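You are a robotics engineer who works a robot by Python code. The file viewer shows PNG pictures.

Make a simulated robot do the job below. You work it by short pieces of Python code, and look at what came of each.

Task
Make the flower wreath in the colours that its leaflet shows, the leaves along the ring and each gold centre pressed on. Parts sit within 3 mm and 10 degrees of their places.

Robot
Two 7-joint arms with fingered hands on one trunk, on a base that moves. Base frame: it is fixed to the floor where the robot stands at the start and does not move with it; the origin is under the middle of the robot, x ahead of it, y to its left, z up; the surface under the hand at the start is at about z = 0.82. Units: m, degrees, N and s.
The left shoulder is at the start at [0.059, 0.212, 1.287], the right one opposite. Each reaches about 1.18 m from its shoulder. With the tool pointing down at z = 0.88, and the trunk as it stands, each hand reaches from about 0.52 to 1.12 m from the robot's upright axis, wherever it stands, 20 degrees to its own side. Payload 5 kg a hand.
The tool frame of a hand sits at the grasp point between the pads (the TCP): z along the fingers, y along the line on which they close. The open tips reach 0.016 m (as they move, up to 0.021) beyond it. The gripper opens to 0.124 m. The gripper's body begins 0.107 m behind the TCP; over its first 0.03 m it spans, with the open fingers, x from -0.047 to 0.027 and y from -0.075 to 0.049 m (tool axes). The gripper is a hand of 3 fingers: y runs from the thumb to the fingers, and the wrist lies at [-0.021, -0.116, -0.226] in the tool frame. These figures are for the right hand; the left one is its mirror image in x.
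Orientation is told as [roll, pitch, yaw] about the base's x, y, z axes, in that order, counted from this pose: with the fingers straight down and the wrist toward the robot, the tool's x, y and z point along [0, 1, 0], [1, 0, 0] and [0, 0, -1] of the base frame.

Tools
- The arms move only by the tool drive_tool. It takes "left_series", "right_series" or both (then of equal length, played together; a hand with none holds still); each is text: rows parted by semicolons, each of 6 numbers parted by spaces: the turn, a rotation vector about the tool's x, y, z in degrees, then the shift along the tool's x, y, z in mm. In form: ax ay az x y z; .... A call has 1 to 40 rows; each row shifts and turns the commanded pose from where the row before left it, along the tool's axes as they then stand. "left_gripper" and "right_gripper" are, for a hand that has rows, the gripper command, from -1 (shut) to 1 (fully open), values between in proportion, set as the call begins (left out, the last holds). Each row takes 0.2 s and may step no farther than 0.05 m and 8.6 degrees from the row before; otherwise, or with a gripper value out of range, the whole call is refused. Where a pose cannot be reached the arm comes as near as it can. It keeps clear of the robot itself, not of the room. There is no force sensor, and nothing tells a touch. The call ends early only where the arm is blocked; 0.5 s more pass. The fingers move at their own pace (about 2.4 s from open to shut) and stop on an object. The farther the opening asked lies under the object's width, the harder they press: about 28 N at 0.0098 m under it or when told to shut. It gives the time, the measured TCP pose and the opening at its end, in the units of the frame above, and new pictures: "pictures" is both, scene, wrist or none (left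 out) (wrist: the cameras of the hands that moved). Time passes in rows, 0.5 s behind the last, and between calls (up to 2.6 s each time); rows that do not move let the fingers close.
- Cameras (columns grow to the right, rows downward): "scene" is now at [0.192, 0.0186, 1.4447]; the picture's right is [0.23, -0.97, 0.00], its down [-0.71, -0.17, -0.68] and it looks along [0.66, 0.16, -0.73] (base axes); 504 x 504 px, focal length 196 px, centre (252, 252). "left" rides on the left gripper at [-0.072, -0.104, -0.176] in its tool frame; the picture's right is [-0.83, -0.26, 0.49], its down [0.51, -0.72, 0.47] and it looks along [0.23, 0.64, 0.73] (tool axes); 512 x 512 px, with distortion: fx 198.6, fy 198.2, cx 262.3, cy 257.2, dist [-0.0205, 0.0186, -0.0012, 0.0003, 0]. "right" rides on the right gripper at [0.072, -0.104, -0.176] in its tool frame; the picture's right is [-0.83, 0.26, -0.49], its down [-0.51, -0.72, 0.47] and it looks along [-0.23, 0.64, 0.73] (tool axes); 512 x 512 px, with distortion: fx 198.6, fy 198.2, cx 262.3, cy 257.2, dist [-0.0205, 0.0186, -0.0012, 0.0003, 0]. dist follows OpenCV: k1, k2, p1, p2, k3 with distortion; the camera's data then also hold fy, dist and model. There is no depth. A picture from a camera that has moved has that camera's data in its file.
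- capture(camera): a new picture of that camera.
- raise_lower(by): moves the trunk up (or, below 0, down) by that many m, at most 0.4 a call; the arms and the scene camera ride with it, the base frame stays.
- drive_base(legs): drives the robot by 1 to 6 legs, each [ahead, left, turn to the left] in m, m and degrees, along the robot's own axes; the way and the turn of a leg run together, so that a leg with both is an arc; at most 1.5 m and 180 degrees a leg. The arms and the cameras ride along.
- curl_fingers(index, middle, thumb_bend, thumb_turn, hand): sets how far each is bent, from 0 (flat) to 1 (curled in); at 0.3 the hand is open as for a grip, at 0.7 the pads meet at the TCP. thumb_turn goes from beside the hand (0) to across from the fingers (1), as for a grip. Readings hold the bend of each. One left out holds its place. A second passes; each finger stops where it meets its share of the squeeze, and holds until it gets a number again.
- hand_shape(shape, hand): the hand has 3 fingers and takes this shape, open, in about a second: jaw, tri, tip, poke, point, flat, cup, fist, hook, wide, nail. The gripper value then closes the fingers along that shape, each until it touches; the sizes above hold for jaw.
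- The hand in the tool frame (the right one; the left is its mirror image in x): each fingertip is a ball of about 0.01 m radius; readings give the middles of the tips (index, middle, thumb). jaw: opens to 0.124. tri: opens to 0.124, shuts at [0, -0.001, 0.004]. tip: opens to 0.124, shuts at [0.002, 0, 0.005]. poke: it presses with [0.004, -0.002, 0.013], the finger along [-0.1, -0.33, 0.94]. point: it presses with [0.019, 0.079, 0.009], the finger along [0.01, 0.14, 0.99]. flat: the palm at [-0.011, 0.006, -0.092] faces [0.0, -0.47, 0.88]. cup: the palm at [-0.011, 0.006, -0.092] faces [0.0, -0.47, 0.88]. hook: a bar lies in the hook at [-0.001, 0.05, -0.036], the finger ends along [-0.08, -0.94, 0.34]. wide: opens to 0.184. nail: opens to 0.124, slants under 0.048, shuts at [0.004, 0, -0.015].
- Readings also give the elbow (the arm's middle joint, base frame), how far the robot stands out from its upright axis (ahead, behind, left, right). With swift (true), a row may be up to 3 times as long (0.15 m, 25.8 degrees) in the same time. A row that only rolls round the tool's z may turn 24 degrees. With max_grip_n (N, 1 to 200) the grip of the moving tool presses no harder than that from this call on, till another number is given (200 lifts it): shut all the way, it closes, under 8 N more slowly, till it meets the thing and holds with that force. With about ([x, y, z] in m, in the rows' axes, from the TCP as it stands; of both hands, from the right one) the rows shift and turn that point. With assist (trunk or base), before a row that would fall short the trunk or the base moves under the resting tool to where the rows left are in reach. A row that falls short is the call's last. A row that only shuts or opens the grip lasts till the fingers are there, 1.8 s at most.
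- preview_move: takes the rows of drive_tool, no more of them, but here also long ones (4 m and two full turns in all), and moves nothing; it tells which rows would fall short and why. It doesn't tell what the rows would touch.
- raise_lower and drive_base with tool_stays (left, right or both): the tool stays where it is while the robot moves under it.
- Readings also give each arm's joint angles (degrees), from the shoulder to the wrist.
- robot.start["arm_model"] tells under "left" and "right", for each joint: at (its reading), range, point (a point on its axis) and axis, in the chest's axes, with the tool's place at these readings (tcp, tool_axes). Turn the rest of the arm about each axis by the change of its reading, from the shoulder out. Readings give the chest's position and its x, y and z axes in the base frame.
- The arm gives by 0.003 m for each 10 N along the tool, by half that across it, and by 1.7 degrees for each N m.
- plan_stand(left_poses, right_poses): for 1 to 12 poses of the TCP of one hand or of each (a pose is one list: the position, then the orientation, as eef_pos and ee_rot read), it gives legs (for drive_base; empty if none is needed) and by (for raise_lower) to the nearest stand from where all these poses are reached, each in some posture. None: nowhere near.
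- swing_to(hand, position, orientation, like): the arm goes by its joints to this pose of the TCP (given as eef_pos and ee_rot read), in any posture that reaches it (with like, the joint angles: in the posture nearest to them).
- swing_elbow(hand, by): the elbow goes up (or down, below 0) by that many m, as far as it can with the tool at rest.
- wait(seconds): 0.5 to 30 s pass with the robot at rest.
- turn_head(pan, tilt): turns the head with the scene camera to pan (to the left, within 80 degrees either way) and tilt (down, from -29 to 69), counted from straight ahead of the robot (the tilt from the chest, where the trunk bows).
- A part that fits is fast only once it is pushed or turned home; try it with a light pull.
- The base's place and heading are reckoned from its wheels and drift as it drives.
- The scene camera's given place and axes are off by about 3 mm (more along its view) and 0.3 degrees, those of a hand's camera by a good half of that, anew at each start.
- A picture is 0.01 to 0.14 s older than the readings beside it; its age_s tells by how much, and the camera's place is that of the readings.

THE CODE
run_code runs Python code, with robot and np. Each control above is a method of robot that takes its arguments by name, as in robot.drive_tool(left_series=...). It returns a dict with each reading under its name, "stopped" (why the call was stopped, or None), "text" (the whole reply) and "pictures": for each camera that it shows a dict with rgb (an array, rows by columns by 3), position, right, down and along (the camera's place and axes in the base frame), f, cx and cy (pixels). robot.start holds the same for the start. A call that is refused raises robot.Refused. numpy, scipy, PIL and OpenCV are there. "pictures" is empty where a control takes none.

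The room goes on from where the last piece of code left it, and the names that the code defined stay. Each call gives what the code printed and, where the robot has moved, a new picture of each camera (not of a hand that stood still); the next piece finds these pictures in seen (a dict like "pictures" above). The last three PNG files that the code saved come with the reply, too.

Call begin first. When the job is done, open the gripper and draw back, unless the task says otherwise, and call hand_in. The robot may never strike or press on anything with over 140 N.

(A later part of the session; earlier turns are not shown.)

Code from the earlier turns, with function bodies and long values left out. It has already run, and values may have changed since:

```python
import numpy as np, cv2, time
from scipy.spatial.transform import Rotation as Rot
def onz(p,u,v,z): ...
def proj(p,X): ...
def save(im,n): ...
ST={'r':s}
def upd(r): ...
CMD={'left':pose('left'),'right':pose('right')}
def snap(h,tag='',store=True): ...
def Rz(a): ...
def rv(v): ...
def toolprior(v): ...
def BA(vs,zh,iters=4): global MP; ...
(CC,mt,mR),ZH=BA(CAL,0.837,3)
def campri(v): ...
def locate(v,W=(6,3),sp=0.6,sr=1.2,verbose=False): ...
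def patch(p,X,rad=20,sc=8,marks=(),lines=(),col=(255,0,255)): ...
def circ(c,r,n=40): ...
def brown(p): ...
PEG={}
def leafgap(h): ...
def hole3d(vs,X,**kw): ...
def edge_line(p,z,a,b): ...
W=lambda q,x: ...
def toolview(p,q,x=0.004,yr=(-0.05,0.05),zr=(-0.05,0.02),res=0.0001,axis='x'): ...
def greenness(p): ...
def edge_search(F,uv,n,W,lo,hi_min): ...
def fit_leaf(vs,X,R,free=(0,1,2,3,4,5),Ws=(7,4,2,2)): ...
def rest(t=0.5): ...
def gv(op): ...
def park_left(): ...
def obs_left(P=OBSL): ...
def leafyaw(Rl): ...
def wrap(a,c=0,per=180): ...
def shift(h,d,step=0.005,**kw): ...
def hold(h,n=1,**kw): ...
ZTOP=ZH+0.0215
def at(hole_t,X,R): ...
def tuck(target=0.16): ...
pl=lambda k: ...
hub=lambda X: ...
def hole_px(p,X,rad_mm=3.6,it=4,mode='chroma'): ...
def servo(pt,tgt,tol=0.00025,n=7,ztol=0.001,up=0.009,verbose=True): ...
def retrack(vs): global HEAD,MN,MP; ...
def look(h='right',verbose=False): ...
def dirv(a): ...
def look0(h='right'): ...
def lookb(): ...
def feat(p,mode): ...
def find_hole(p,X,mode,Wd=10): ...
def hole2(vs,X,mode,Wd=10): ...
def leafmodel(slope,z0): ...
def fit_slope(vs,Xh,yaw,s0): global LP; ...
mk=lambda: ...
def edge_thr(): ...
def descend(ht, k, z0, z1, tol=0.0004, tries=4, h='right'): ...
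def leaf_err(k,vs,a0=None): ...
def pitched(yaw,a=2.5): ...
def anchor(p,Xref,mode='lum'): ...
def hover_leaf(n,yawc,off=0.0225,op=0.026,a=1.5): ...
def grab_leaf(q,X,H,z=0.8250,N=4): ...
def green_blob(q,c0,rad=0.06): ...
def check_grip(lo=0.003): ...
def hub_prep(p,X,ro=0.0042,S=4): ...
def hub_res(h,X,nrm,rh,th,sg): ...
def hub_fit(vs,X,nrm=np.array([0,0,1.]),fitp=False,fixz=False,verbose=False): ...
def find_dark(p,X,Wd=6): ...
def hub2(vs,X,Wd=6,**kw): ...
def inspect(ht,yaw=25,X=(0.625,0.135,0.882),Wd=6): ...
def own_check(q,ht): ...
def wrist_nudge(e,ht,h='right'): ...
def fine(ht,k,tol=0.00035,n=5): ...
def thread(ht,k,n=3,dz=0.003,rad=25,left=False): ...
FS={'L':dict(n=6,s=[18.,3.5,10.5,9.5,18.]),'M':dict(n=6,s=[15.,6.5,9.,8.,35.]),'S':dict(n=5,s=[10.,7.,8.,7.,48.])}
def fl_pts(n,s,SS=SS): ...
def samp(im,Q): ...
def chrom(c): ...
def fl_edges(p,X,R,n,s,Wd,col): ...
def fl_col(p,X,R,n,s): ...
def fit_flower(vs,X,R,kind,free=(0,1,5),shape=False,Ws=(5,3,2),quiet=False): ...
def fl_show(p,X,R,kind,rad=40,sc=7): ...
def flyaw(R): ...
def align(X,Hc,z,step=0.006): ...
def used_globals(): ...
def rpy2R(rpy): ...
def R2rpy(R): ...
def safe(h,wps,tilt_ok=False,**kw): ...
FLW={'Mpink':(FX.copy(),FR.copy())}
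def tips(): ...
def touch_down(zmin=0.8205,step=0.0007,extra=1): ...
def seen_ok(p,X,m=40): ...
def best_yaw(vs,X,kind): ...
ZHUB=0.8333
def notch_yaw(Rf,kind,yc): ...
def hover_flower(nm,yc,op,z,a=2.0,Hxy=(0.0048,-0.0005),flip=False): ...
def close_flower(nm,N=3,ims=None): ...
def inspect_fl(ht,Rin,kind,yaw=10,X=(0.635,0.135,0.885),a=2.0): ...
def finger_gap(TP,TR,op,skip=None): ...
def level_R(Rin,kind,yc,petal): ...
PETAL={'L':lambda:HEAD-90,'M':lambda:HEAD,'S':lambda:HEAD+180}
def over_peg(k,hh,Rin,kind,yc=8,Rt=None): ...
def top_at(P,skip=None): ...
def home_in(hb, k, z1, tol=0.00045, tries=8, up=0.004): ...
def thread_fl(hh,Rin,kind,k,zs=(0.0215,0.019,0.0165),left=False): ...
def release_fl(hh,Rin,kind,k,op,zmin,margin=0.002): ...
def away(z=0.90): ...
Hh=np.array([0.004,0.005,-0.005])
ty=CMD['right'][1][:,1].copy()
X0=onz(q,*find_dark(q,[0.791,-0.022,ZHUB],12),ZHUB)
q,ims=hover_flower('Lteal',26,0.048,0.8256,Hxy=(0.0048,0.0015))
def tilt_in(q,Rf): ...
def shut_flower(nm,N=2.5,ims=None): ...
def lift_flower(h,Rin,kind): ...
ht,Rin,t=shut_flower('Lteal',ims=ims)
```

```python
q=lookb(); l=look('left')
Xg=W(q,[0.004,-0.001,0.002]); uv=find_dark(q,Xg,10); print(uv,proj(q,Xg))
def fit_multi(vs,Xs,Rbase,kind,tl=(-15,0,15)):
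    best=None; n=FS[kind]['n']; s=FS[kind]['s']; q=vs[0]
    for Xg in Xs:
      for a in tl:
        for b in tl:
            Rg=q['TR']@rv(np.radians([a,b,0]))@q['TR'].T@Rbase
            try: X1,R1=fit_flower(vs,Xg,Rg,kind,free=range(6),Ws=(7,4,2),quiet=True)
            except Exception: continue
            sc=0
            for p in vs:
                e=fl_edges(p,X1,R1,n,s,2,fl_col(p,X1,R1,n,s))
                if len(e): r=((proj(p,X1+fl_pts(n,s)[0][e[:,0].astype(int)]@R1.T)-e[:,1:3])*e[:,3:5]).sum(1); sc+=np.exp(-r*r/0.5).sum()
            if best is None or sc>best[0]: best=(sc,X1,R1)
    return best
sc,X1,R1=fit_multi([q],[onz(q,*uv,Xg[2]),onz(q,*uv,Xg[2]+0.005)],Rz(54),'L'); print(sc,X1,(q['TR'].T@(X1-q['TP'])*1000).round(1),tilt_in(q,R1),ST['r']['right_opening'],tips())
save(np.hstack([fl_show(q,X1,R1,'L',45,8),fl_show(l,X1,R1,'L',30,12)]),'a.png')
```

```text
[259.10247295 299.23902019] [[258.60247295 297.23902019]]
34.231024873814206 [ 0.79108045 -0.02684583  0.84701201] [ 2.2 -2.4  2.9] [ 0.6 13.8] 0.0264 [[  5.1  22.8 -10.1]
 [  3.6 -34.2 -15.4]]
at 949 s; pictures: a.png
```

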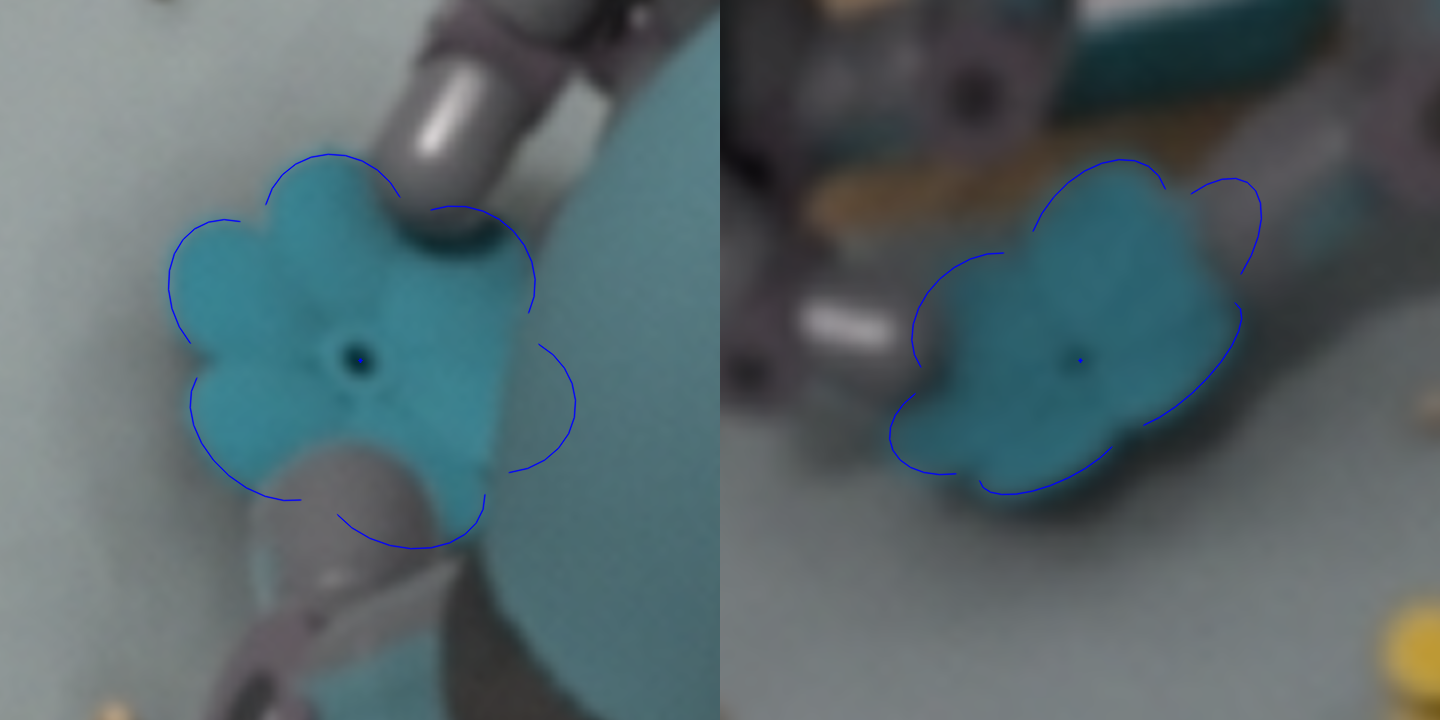

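```python
ims=[]; Hh=np.array([0.004,0.0,-0.002])
z=ST['r']['right_eef_pos'][2]; shift('right',[0,0,0.8365-z],0.003); rest(); q=lookb(); ims.append(patch(q,W(q,Hh),50,4)); print(ST['r']['right_eef_pos'],ST['r']['right_opening'],tips().tolist())
hold('right',1,right_gripper=gv(0.040)); rest(1.0); q=lookb(); ims.append(patch(q,W(q,Hh),50,4)); print(ST['r']['right_opening'],tips().tolist())
hold('right',1,right_gripper=gv(0.050)); rest(1.0); q=lookb(); ims.append(patch(q,W(q,Hh),50,4)); print(ST['r']['right_opening'],tips().tolist())
shift('right',[0,0,0.008],0.003); rest(); q=lookb(); ims.append(patch(q,W(q,Hh),50,4))
save(np.hstack(ims),'a.png')
```

```text
[0.7957, -0.0282, 0.8372] 0.0 [[6.0, 6.8999999999999995, -14.3], [3.1, -12.3, -15.5]]
0.04 [[3.5, 29.7, -15.0], [3.6, -31.6, -17.2]]
0.0499 [[3.1, 35.1, -12.8], [3.2, -35.0, -14.6]]
at 956 s; pictures: scene, right, a.png
```

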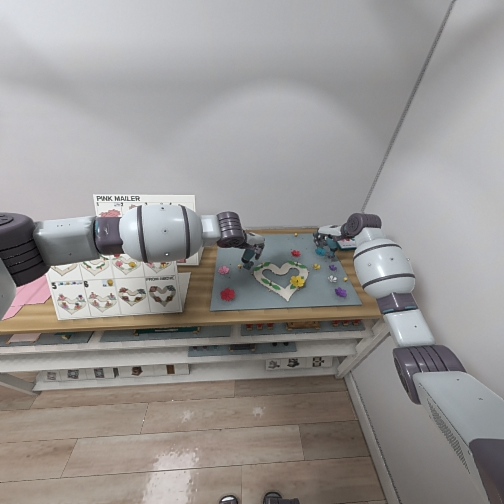

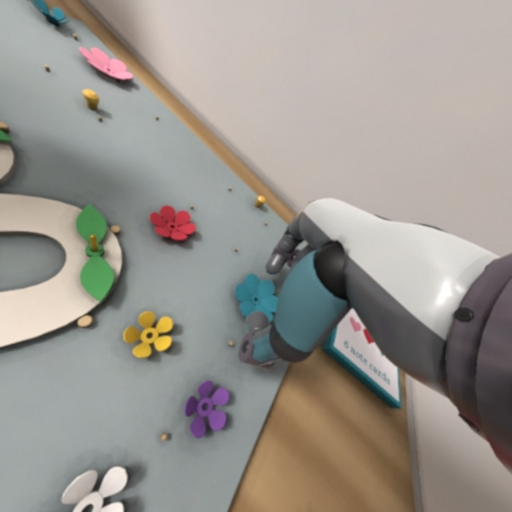

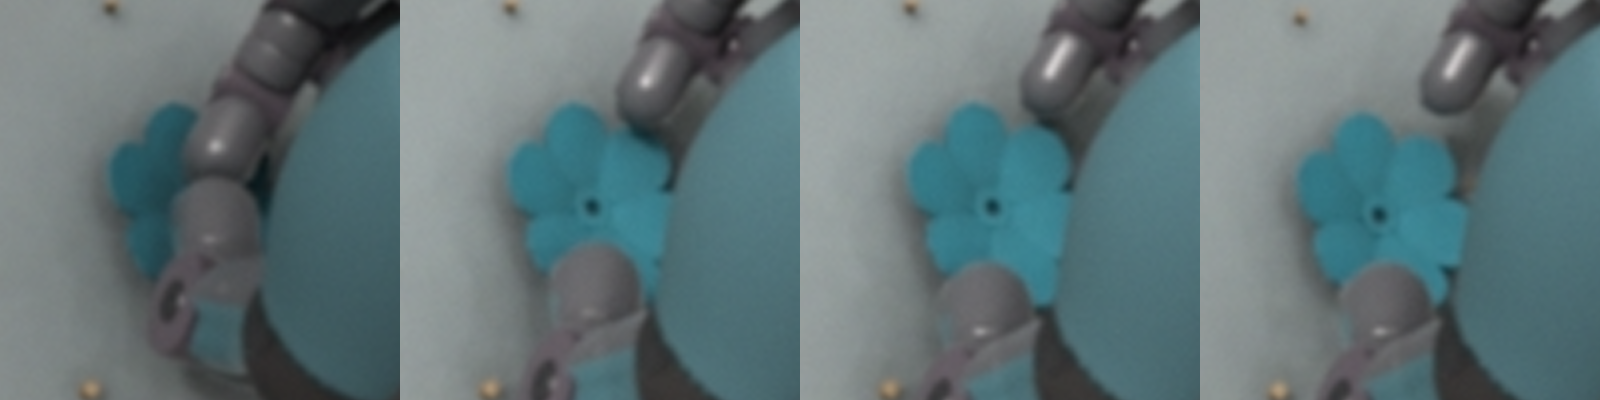

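```python
q=lookb(); X0=onz(q,*find_dark(q,[0.794,-0.026,ZHUB],12),ZHUB); FLW['Lteal']=fit_flower([q],X0,best_yaw([q],X0,'L'),'L')
away(0.895)
ims=[]
for shp in ('jaw','tri','tip'):
    upd(robot.hand_shape(shape=shp,hand='right'))
    for op in (0.058,0.046,0.030,0.012):
        hold('right',1,right_gripper=gv(op)); rest(0.6); print(shp,op,ST['r']['right_opening'],(np.array(ST['r']['right_fingertips'])*1000).round(1).tolist())
        if op==0.046:
            q=lookb(); l=look('left'); X=W(q,[0,0,0.010]); ims.append(np.vstack([patch(q,X,70,3,marks=[X]),patch(l,X,35,6,marks=[X])]))
save(np.hstack(ims),'a.png')
```

```text
flower [793.53 -25.99 833.3 ] rpy [0.  0.  3.6] [49] 0.08 
jaw 0.058 0.0582 [[7.8, 38.4, 4.7], [-15.7, 39.4, 4.8], [-0.1, -40.7, 3.8]]
jaw 0.046 0.0462 [[8.1, 32.0, 6.0], [-16.2, 33.4, 5.6], [-0.2, -34.4, 4.6]]
jaw 0.03 0.0297 [[8.6, 23.3, 5.6], [-14.5, 25.3, 4.7], [0.1, -26.1, 4.8]]
jaw 0.012 0.0146 [[8.0, 16.7, 4.7], [-15.7, 15.2, 4.6], [0.2, -17.2, 2.9]]
tri 0.058 0.058 [[12.1, 38.2, 5.2], [-11.9, 39.4, 5.0], [0.0, -39.4, 3.9]]
tri 0.046 0.0449 [[12.1, 33.6, 5.1], [-11.9, 32.2, 5.3], [-0.2, -33.8, 4.4]]
tri 0.03 0.0309 [[12.0, 24.7, 5.1], [-11.6, 24.4, 4.4], [0.4, -25.9, 3.0]]
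tri 0.012 0.0133 [[12.1, 15.6, 5.4], [-12.2, 15.4, 4.6], [0.1, -17.7, 2.8]]
tip 0.058 0.0584 [[0.4, 39.2, 4.8], [-12.8, -4.1, -56.8], [0.0, -39.7, 3.3]]
tip 0.046 0.0468 [[-0.6, 32.9, 5.4], [-13.3, -5.0, -56.8], [0.3, -34.5, 3.6]]
tip 0.03 0.0317 [[2.0, 25.7, 5.1], [-12.7, -3.4, -56.6], [0.5, -25.6, 2.9]]
tip 0.012 0.0145 [[2.6, 15.9, 5.1], [-12.9, -4.3, -57.1], [0.9, -17.7, 3.4]]
at 986 s; pictures: scene, right, a.png
```

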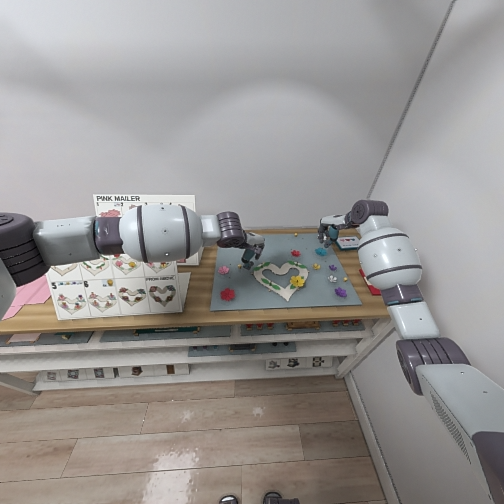

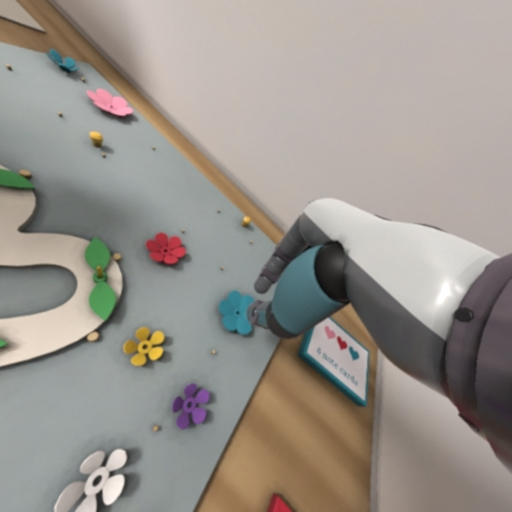

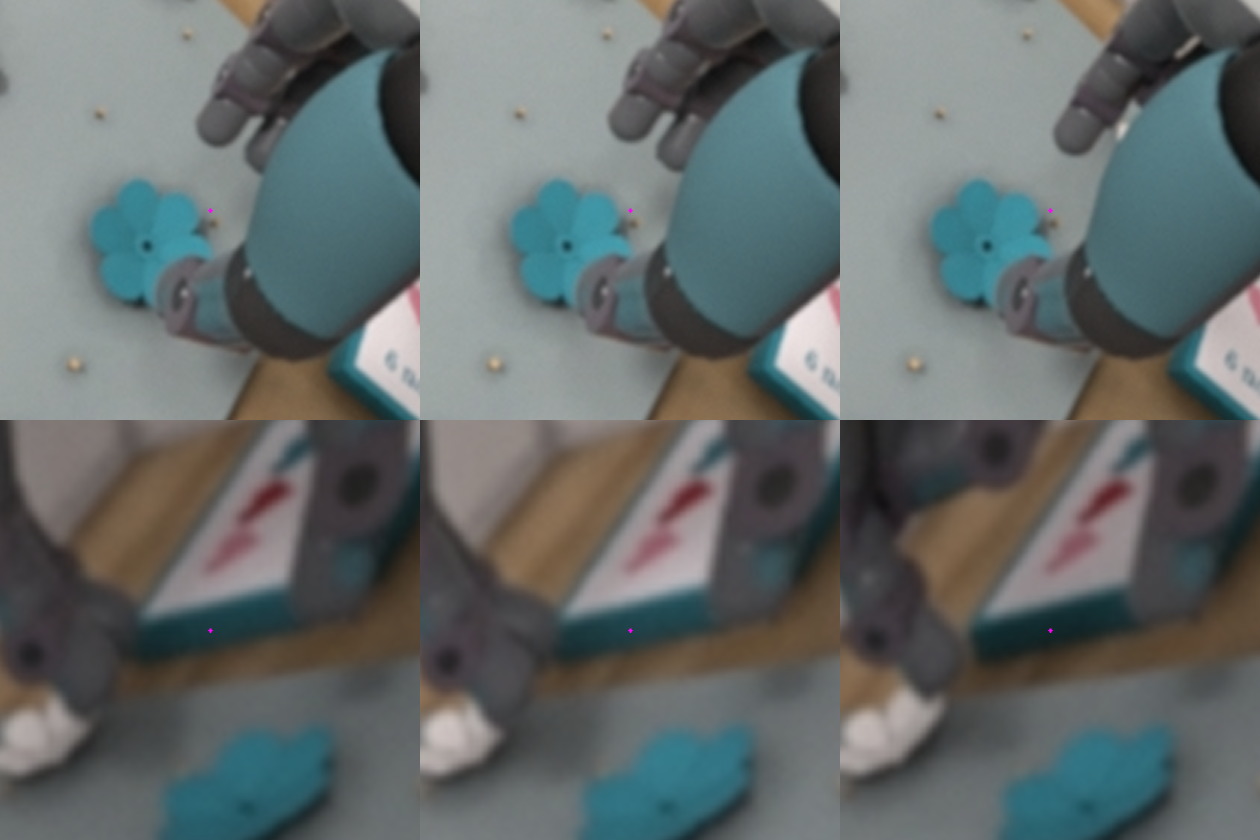

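```python
def tips():
    f=np.array(ST['r']['right_fingertips']); return (f[[0,2]] if ST['r']['right_shape'] in ('nail','tip') else f)*1000
def hover_flower(nm,yc,op,z,a=0.5,Hxy=(0.0,-0.001),flip=False,zo=0.019,hz=0.011):
    kind=nm[0]; X,Rf=FLW[nm]; X=np.r_[X[:2],ZHUB]; Hh=np.r_[Hxy,hz]
    ny=lambda Rf:notch_yaw(Rf,kind,yc+180*flip)-180*flip
    Rt=pitched(ny(Rf),a)
    safe('right',[(np.r_[(X-Rt@Hh)[:2],0.885+zo],Rt)],grip=gv(op)); rest(0.6)
    q=lookb(); X1,Rf=fit_flower([q],X,Rf,kind)
    if np.linalg.norm(X1-X)>0.006: raise RuntimeError('flower moved')
    X=X1; Rt=pitched(ny(Rf),a)
    safe('right',[(np.r_[(X-Rt@Hh)[:2],0.858+zo],Rt,0.015)],quiet=True); rest(0.6)
    q=lookb(); X,Rf=fit_flower([q],X,Rf,kind); ims=[fl_show(q,X,Rf,kind,55,5)]
    for zz,st in ((0.846+zo,0.006),(0.836+zo,0.004),(z+0.003,0.003),(z,0.002)):
        d=X-W(q,Hh); shift('right',[d[0],d[1],zz-q['TP'][2]],st); rest()
        q=lookb(); X,Rf=fit_flower([q],X,Rf,kind,quiet=True); print(q['n'],'hub in tool',(q['TR'].T@(X-q['TP'])*1000).round(1),'z',round(q['TP'][2],4),'cmd',round(CMD['right'][0][2],4),'yaw diff',round(ny(Rf)-R2rpy(q['TR'])[2],1),ST['r']['right_opening'],tips().round(1).tolist())
    FLW[nm]=(X,Rf); ims.append(fl_show(q,X,Rf,kind,55,5))
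    return q,ims
shift('right',[0,0,0.012],0.006); upd(robot.hand_shape(shape='tri',hand='right'))
q,ims=hover_flower('Lteal',33,0.060,0.8450)
touch_down(zmin=CMD['right'][0][2]-0.003,extra=0)
q=lookb(); l=look('left'); save(np.hstack(ims+[patch(l,FLW['Lteal'][0],25,11)]),'a.png')
```

```text
tuck 0.108 -> 0.188
right at [0.792, -0.0255, 0.9038] [-0.1, -0.4, 33.4] op 0.0601 j [60.6, 17.3, 6.1, 78.9, 32.3, -87.3, -31.7] gaps 0.188 0.089 0.507
flower [793.9  -24.21 833.3 ] rpy [0.  0.  3.5] [52] 0.1 
flower [793.84 -24.17 833.3 ] rpy [0. 0. 3.] [49] 0.08 
107 hub in tool [-0.6 -0.3 32. ] z 0.8653 cmd 0.8638 yaw diff 0.5 0.06 [[12.2, 39.5, 5.0], [-13.3, 40.3, 5.0], [0.1, -41.0, 3.9]]
0 hub in tool [ 0.5 -1.9 20.4] z 0.8537 cmd 0.8535 yaw diff 0.8 0.06 [[12.2, 39.5, 5.0], [-13.3, 40.3, 5.0], [0.1, -41.0, 3.9]]
0 hub in tool [-0.3  0.1 14.7] z 0.848 cmd 0.8478 yaw diff 0.5 0.06 [[12.2, 39.5, 5.0], [-13.3, 40.3, 5.0], [0.1, -41.0, 3.9]]
0 hub in tool [-0.5 -1.7 12.5] z 0.8458 cmd 0.8448 yaw diff 0.6 0.06 [[12.2, 39.5, 5.0], [-13.3, 40.3, 5.0], [0.1, -41.0, 3.9]]
cmd 844.1 read 844.8 [[0.0, 0.0, 0.0], [0.0, 0.0, 0.0], [0.0, 0.0, 0.0]]
cmd 843.4 read 844.7 [[0.0, 0.0, 0.0], [0.0, 0.0, 0.0], [-0.2, 0.5, -1.4]]
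at 999 s; pictures: scene, right, a.png
```

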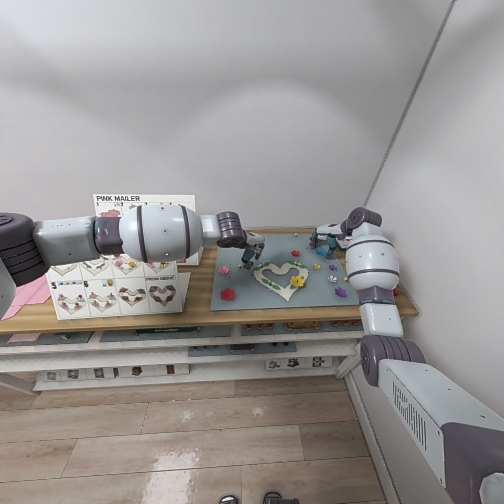

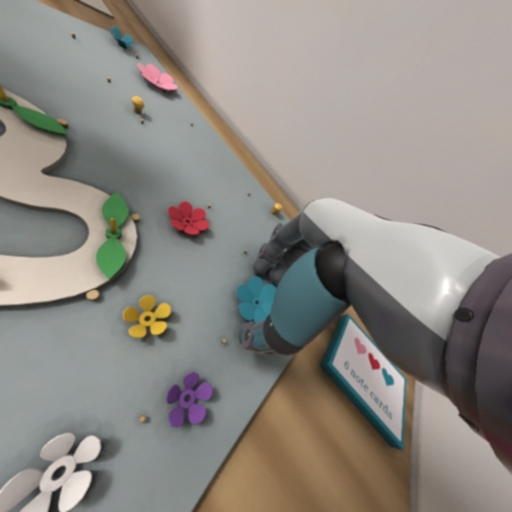

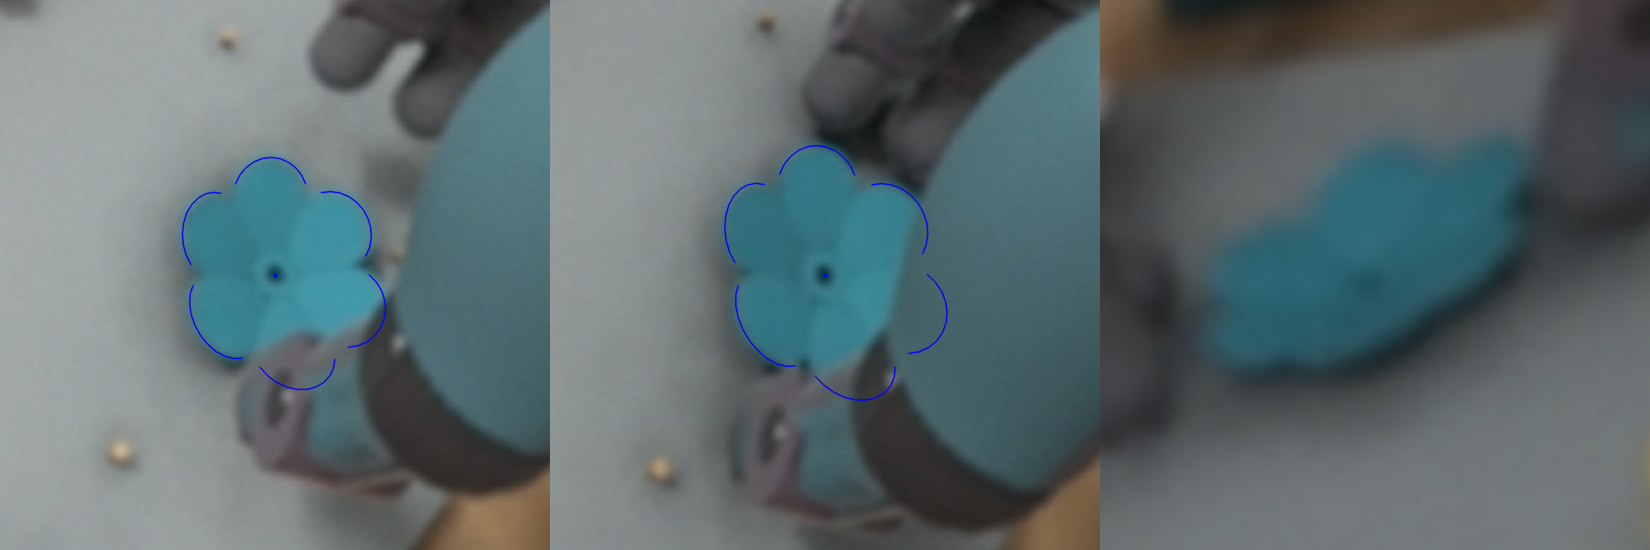

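```python
def shut_flower(nm,N=2.5,ims=None,to=None):
    kind=nm[0]; X,Rf=FLW[nm]
    hold('right',1,right_gripper=-1 if to is None else gv(to),max_grip_n=N); rest(2.0); print('shut',tips().round(1).tolist(),ST['r']['right_opening'])
    qb=lookb(); Xb,Rb=fit_flower([qb],X,Rf,kind,free=(0,1,3,4,5)); h=qb['TR'].T@(Xb-qb['TP']); t=tilt_in(qb,Rb); print('hub in tool',(h*1000).round(1),'leans to index / to +x',t)
    if ims is not None: ims[:]=ims[-1:]+[fl_show(qb,Xb,Rb,kind,55,5)]; save(np.hstack(ims),'a.png')
    return h,qb['TR'].T@Rb,t
def lift_flower(h,Rin,kind,dz=0.008,ims=None,wait=2.5):
    shift('right',[0,0,dz],0.003); rest(wait); qc=lookb(); print('up',tips().round(1).tolist(),ST['r']['right_opening'],ST['r']['right_eef_pos'])
    Xc,Rc=fit_flower([qc],W(qc,h),qc['TR']@Rin,kind,free=(0,1,3,4,5)); h2=qc['TR'].T@(Xc-qc['TP']); print((h2*1000).round(1),tilt_in(qc,Rc))
    if ims is not None: ims.append(fl_show(qc,Xc,Rc,kind,55,5)); save(np.hstack(ims),'a.png')
    if np.linalg.norm(h2-h)>0.003: raise RuntimeError('flower shifted in hand')
    return h2,qc['TR'].T@Rc
ht,Rin,t=shut_flower('Lteal',ims=ims,to=0.042)
ht,Rin=lift_flower(ht,Rin,'L',ims=ims)
```

```text
shut [[12.7, 29.3, 5.3], [-11.8, 30.7, 5.2], [-0.1, -34.2, 4.3]] 0.0434
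flower [791.72 -22.83 833.3 ] rpy [ 25.6 -10.3   4.8] [40] 0.17 
hub in tool [ 4.4 -2.4 11.9] leans to index / to +x [-20.3 -17.6]
up [[12.7, 31.6, 4.6], [-11.8, 30.7, 5.2], [0.2, -30.6, 4.2]] 0.0415 [0.796, -0.0254, 0.8516]
flower [790.34 -20.22 840.12] rpy [27.9  0.8 -0.2] [24] 0.1 
[ 7.4 -2.4 11.9] [-14.4 -23.4]
at 1005 s; pictures: scene, right, a.png
```

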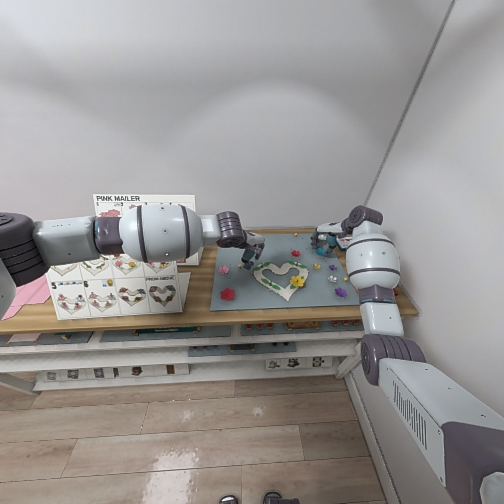

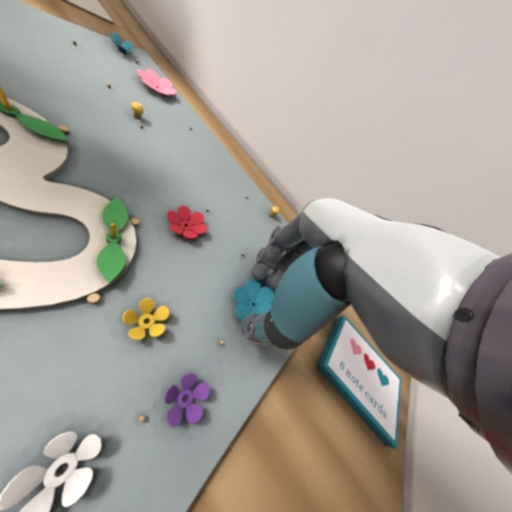

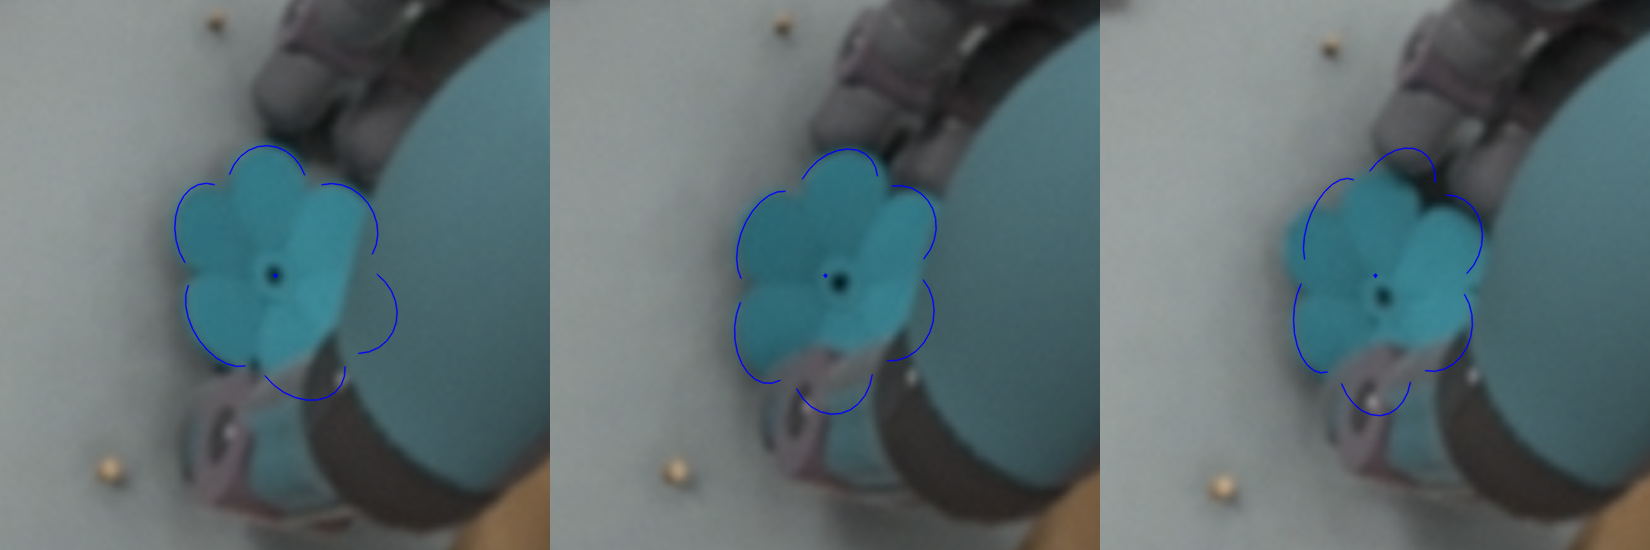

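```python
hold('right',1,right_gripper=gv(0.062)); rest(0.6); shift('right',[0,0,0.02],0.005); away(0.91)
upd(robot.hand_shape(shape='nail',hand='right')); hold('right',1,right_gripper=gv(0.048)); rest(0.6)
def refind(nm,Wd=12):
    q=lookb(); X0=onz(q,*find_dark(q,np.r_[FLW[nm][0][:2],ZHUB],Wd),ZHUB); FLW[nm]=fit_flower([q],X0,best_yaw([q],X0,nm[0]),nm[0]); return q
q=refind('Lteal'); save(fl_show(q,*FLW['Lteal'],'L',50,8),'a.png'); print(tips(),ST['r']['right_opening'])
```

```text
flower [793.38 -24.05 833.3 ] rpy [0.  0.  2.4] [56] 0.07 
[[  2.9  33.7 -14.7]
 [  2.  -35.2 -15.8]] 0.0486
at 1013 s; pictures: scene, right, a.png
```

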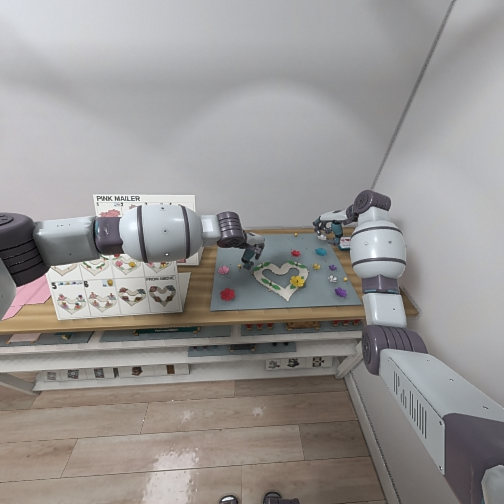

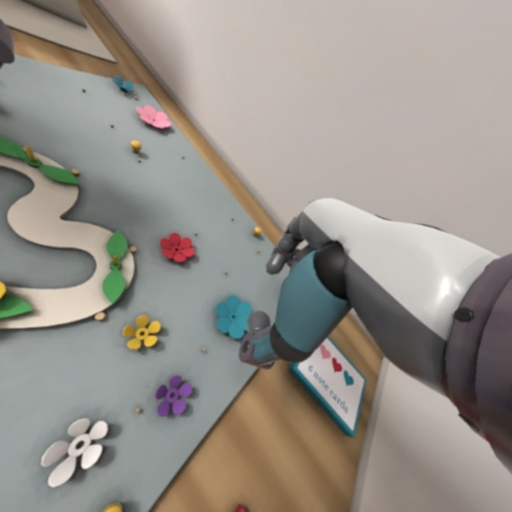

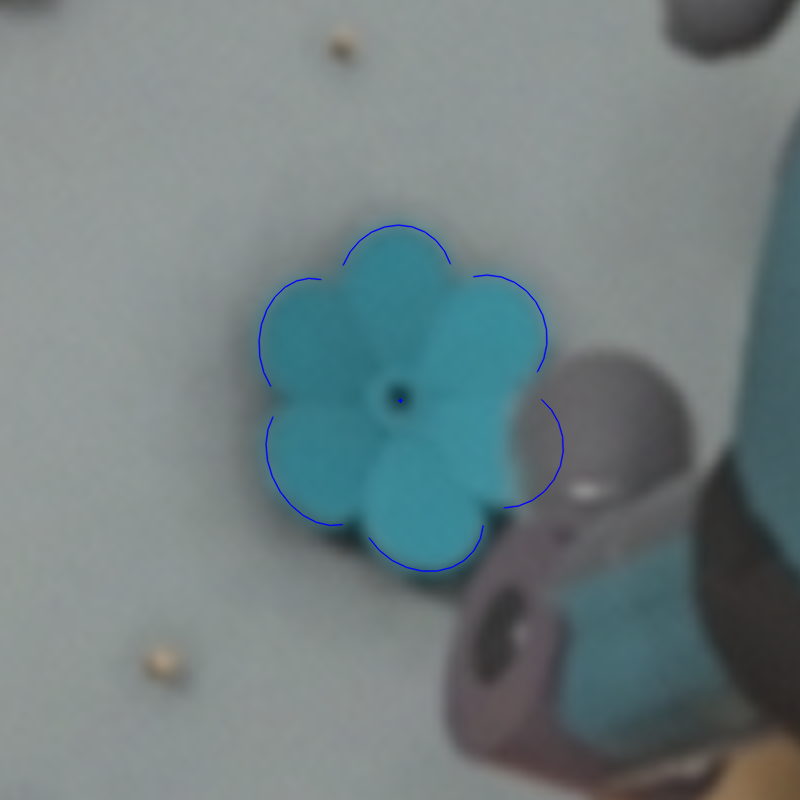

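```python
q,ims=hover_flower('Lteal',33,0.048,0.8270,a=2.0,Hxy=(0.0048,-0.0005),zo=0,hz=-0.008)
ht,Rin,t=shut_flower('Lteal',N=3,ims=ims,to=0.035)
```

```text
right at [0.7962, -0.029, 0.8853] [0.0, -1.9, 32.0] op 0.0486 j [58.9, 17.0, 6.8, 78.7, 32.3, -84.1, -31.8] gaps 0.19 0.079 0.509
flower [793.4  -24.16 833.3 ] rpy [0.  0.  2.4] [51] 0.08 
flower [792.65 -25.42 833.3 ] rpy [0.  0.  2.4] [53] 0.13 
0 hub in tool [ 4.4  0.4 13. ] z 0.8463 cmd 0.846 yaw diff 0.5 0.0486 [[2.9, 33.7, -14.7], [2.0, -35.2, -15.8]]
0 hub in tool [ 4.6 -1.1  2.6] z 0.8359 cmd 0.8357 yaw diff 0.6 0.0486 [[2.9, 33.7, -14.7], [2.0, -35.2, -15.8]]
0 hub in tool [ 4.9 -1.3 -3.7] z 0.8296 cmd 0.8298 yaw diff 2.1 0.0486 [[2.9, 33.7, -14.7], [2.0, -35.2, -15.8]]
0 hub in tool [ 4.6  0.2 -5.8] z 0.8275 cmd 0.8271 yaw diff 2.3 0.0486 [[2.9, 33.7, -14.7], [2.0, -35.2, -15.8]]
shut [[4.4, 29.2, -15.2], [2.1, -30.6, -17.3]] 0.0399
flower [796.1  -25.23 833.3 ] rpy [-4.8  5.1  3. ] [41] 0.15 
hub in tool [ 4.1  2.2 -4.9] leans to index / to +x [6.7 1.7]
at 1024 s; pictures: scene, right, a.png
```

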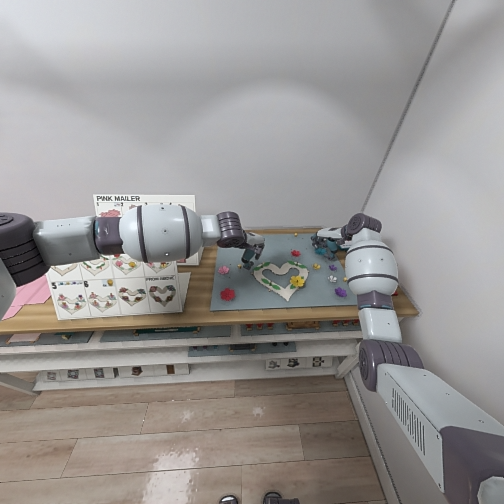

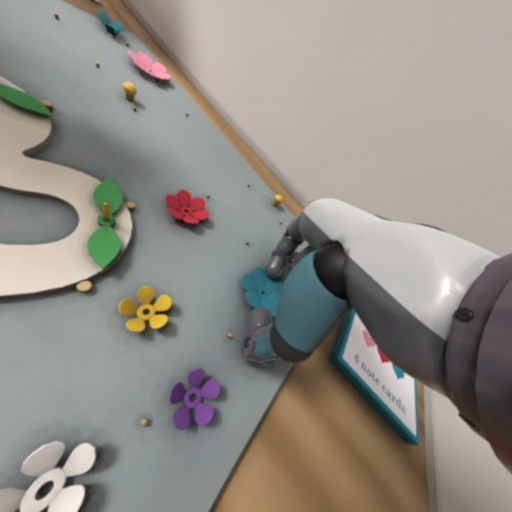

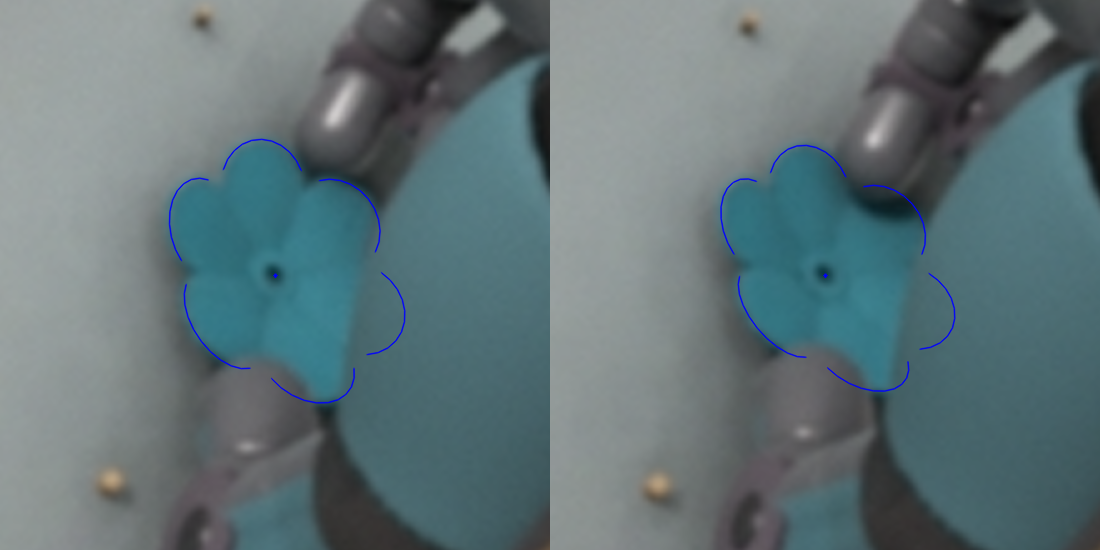

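```python
ht,Rin=lift_flower(ht,Rin,'L',ims=ims)
ht,Rin=lift_flower(ht,Rin,'L',dz=0.006,ims=ims,wait=5)
```

```text
up [[3.8, 29.5, -15.2], [2.3, -30.5, -16.1]] 0.0379 [0.7974, -0.0304, 0.8344]
flower [797.52 -24.85 840.14] rpy [-4.9  4.5  2.5] [39] 0.12 
[ 4.1  3.2 -4.9] [6.3 2.1]
up [[3.8, 29.5, -15.2], [2.3, -30.5, -16.1]] 0.0379 [0.7963, -0.0294, 0.8404]
flower [796.25 -23.88 845.9 ] rpy [-4.6  5.1  2.5] [39] 0.13 
[ 4.2  3.1 -4.9] [6.7 1.5]
at 1034 s; pictures: scene, right
```

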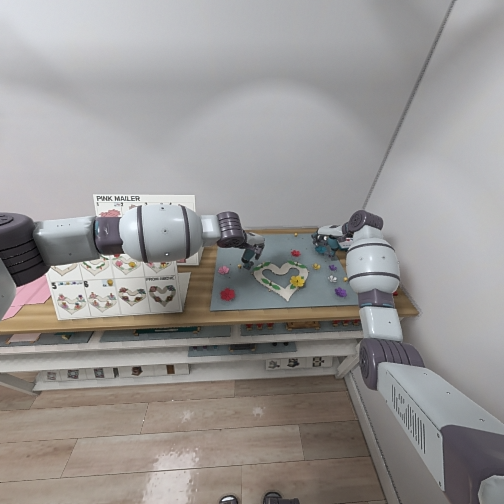

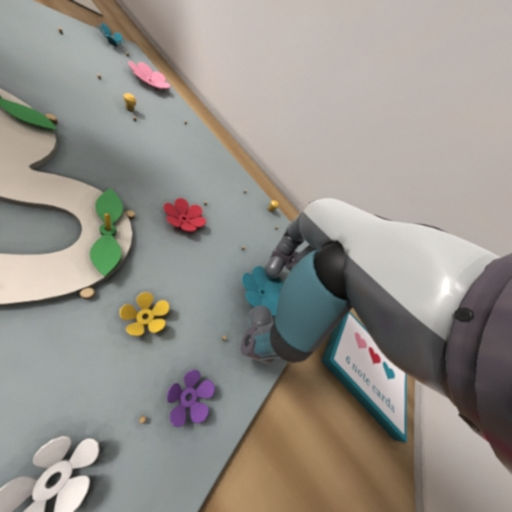

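```python
hh,ho,Rin=inspect_fl(ht,Rin,'L',X=(0.655,0.135,0.885)); print(tips().round(1).tolist())
def over_peg(k,hh,Rin,kind,yc=8,Rt=None,level=1.0):
    if Rt is None:
        Rt=level_R(Rin,kind,yc,PETAL[kind]())
        if level<1:
            Ru=pitched(R2rpy(Rt)[2],2.0); Rt=rv(Rot.from_matrix(Rt@Ru.T).as_rotvec()*level)@Ru
    hb=hh-0.003*Rin[:,2]; print('hand',R2rpy(Rt).round(1),'finger gap at hub 20/17/14:',[float(round(1000*finger_gap(at(hh,np.r_[PEG[k][:2],ZH+z],Rt),Rt,ST['r']['right_opening']+0.008,k),1)) for z in (0.020,0.017,0.014)])
    if PEG[k][1]>0.18 and CMD['left'][0][2]<1.1: park_left()
    safe('right',[(at(hb,np.r_[PEG[k][:2],ZTOP+0.022],Rt),Rt,0.02)]); rest(0.6)
    q=look(); e=np.r_[PEG[k][:2],ZTOP+0.009]-W(q,hb); shift('right',e+[0,0,0.003],0.005); shift('right',[0,0,-0.003],0.002); rest()
    q=look(); Xo=hub_fit([q],W(q,hh),nrm=q['TR']@Rin[:,2],fixz=True); d=Xo-W(q,hh); print('  hole seen vs model',(d*1000).round(2),ST['r']['right_opening'])
    if np.linalg.norm(d)>0.0005: return q,False
    return home_in(hb,k,ZTOP+0.0022)
k='TR'
q,ok=over_peg(k,hh,Rin,'L',level=0.7)
```

```text
flower [654.43 134.53 884.6 ] rpy [ -2.2   4.8 -18.2] [38, 50] 0.13 
hub [653.8  135.59 885.57] rms 0.7  [[-30.0, -14.0, 72.0], [-16.0, -12.0, 53.0]]
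188 205 hole in tool [ 4.97  3.69 -4.24] outline [ 3.83  4.1  -3.25]
flower [654.36 134.56 884.68] rpy [ -2.2   4.8 -18.2] [38, 51] 0.1 
hub [653.29 135.79 886.27] rms 0.7  [[-27.0, -14.0, 67.0], [-15.0, -12.0, 55.0]]
187 207 hole in tool [ 5.26  3.25 -4.94] outline [ 3.86  4.04 -3.33]
opening 0.0378
[[3.8, 29.5, -15.2], [2.3, -30.5, -16.1]]
hand [-0.2 -5.6  6.2] finger gap at hub 20/17/14: [3.4, 0.4, -2.6]
right at [0.6983, 0.0885, 0.8753] [-0.2, -5.2, 6.0] op 0.0378 j [44.4, 13.5, -5.9, 105.0, 9.7, -82.9, 9.8] gaps 0.226 0.08 0.37
  hole seen vs model [-0.05 -0.05  0.  ] 0.0378
[[-0.1, -0.5, 31.3], [-0.1, -0.5, 30.2], [-0.1, -0.5, 29.3], [0.9, -0.4, 27.8], [0.2, 0.7, 27.2], [0.1, 0.7, 25.9], [0.2, -0.3, 24.9], [0.2, -0.3, 23.9]]
at 1054 s; pictures: scene, right, b.png
```

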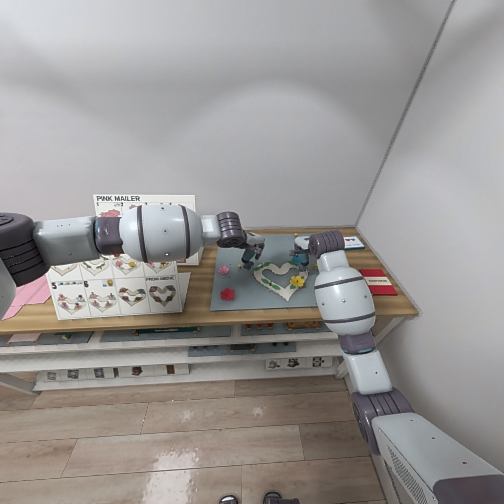

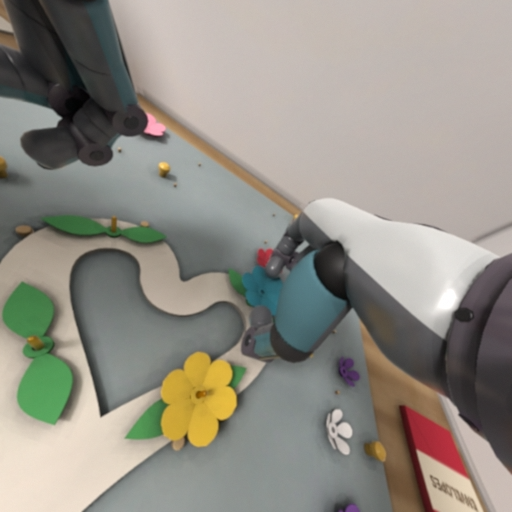

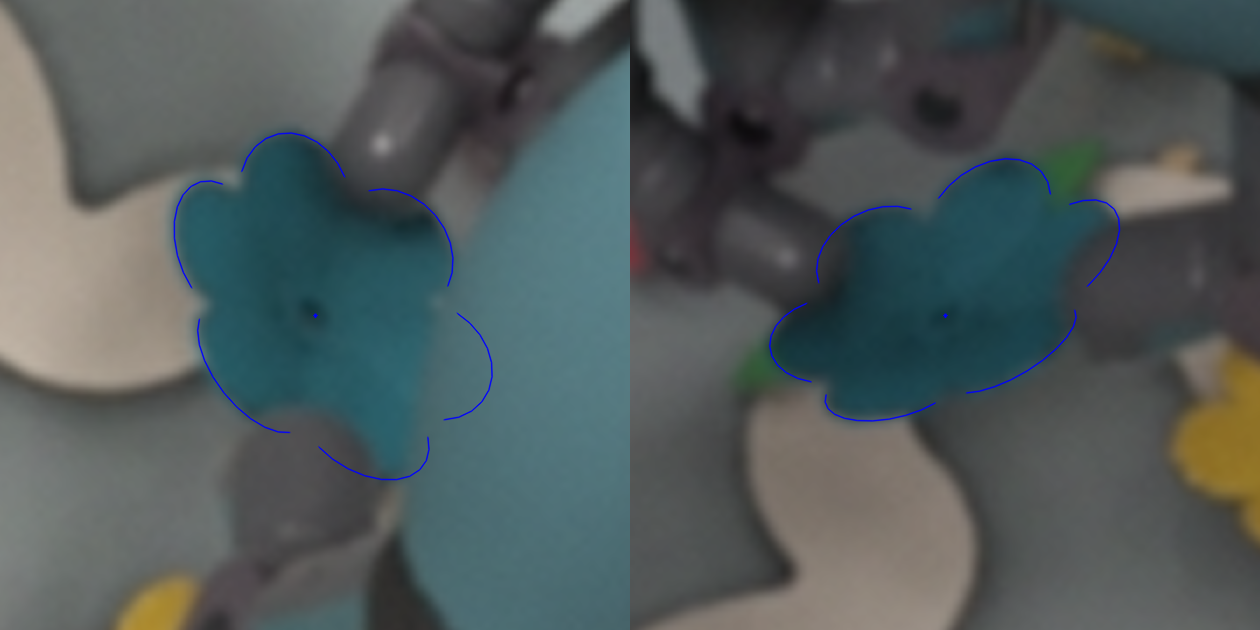

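```python
def lookn(h,n=4):
    vs=[snap(h,store=False) for i in range(n)]; v=dict(vs[0]); v['rgb']=np.clip(np.round(np.mean([x['rgb'].astype(float) for x in vs],0)),0,255).astype(np.uint8); v['same']=np.array_equal(vs[0]['rgb'],vs[1]['rgb']); return locate(v)
q=lookn('right'); l=lookn('left'); print(q['same'],q['n'],l['n'],q['med'],l['med'])
Xo,Ro=fit_flower([q,l],W(q,hh),q['TR']@Rin,'L',free=range(6)); Xh=hub_fit([q,l],W(q,hh),verbose=True)
print('hole',(q['TR'].T@(Xh-q['TP'])*1000).round(2),'outline',(q['TR'].T@(Xo-q['TP'])*1000).round(2),'hole-peg',((Xh-PEG[k])*1000).round(2),'outline-peg',((Xo-PEG[k])*1000).round(2))
f=lambda im:np.clip(im.astype(float)*2.2,0,255).astype(np.uint8)
save(np.hstack([f(patch(p,Xh,14,22,marks=[Xh])) for p in (q,l)]),'a.png')
```

```text
False 187 236 0.05795367607747918 0.05661121257312697
flower [702.97  95.8  860.76] rpy [ -1.9   1.4 -23.4] [37, 53] 0.14 
hub [702.04  96.71 861.91] rms 0.8  [[-41.0, -21.0, 78.0], [-28.0, 3.0, 62.0]]
hole [ 4.97  3.52 -4.42] outline [ 3.98  4.23 -3.2 ] hole-peg [-0.05  0.18 26.77] outline-peg [ 0.88 -0.73 25.62]
at 1054 s; pictures: a.png
```

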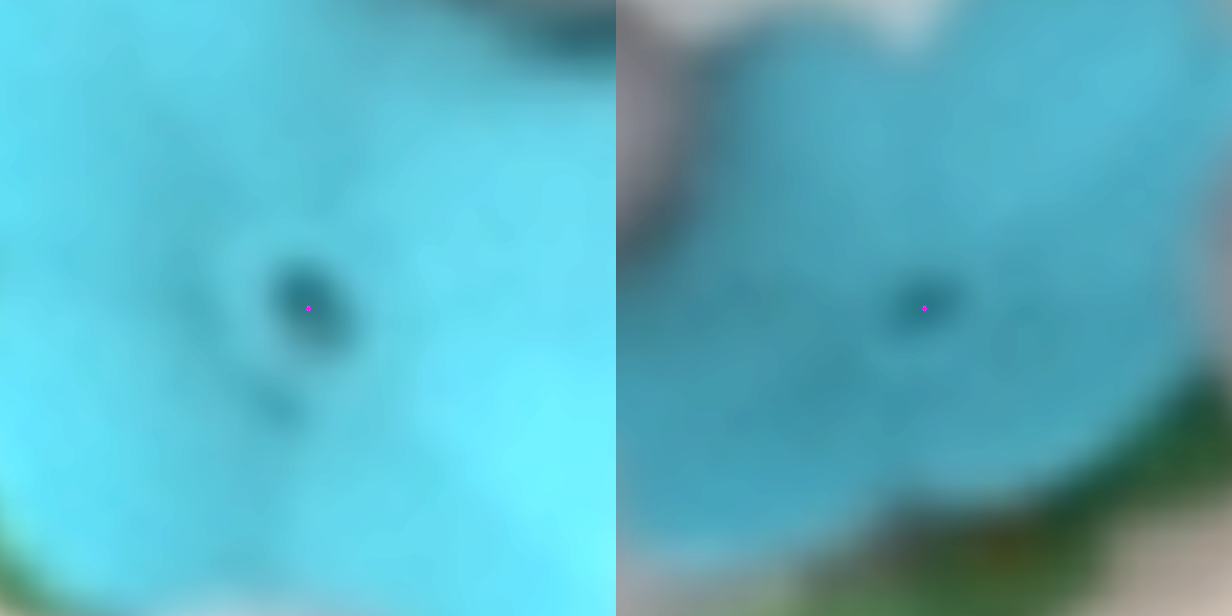

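```python
hh=q['TR'].T@(Xh-q['TP'])
q=thread_fl(hh,Rin,'L',k,zs=(0.0235,0.0205,0.018),left=True)
```

```text
model-peg [-0.09  0.28 23.47] outline-model [ 0.07 -0.39  0.  ] 0.0377
model-peg [ 0.18  0.34 19.93] outline-model [ 0.12 -0.48  0.  ] 0.0377
  !! fit right 171 0.1 [-0.1  1.6 -0.4  0.4 -0.6 -3.6]
model-peg [ 0.65  0.37 18.12] outline-model [-0.16 -0.62  0.  ] 0.0375
  !! fit left 233 0.07 [ 0.3  1.2  0.4  0.2 -1.4 -3.5]
at 1058 s; pictures: scene, right, a.png
```

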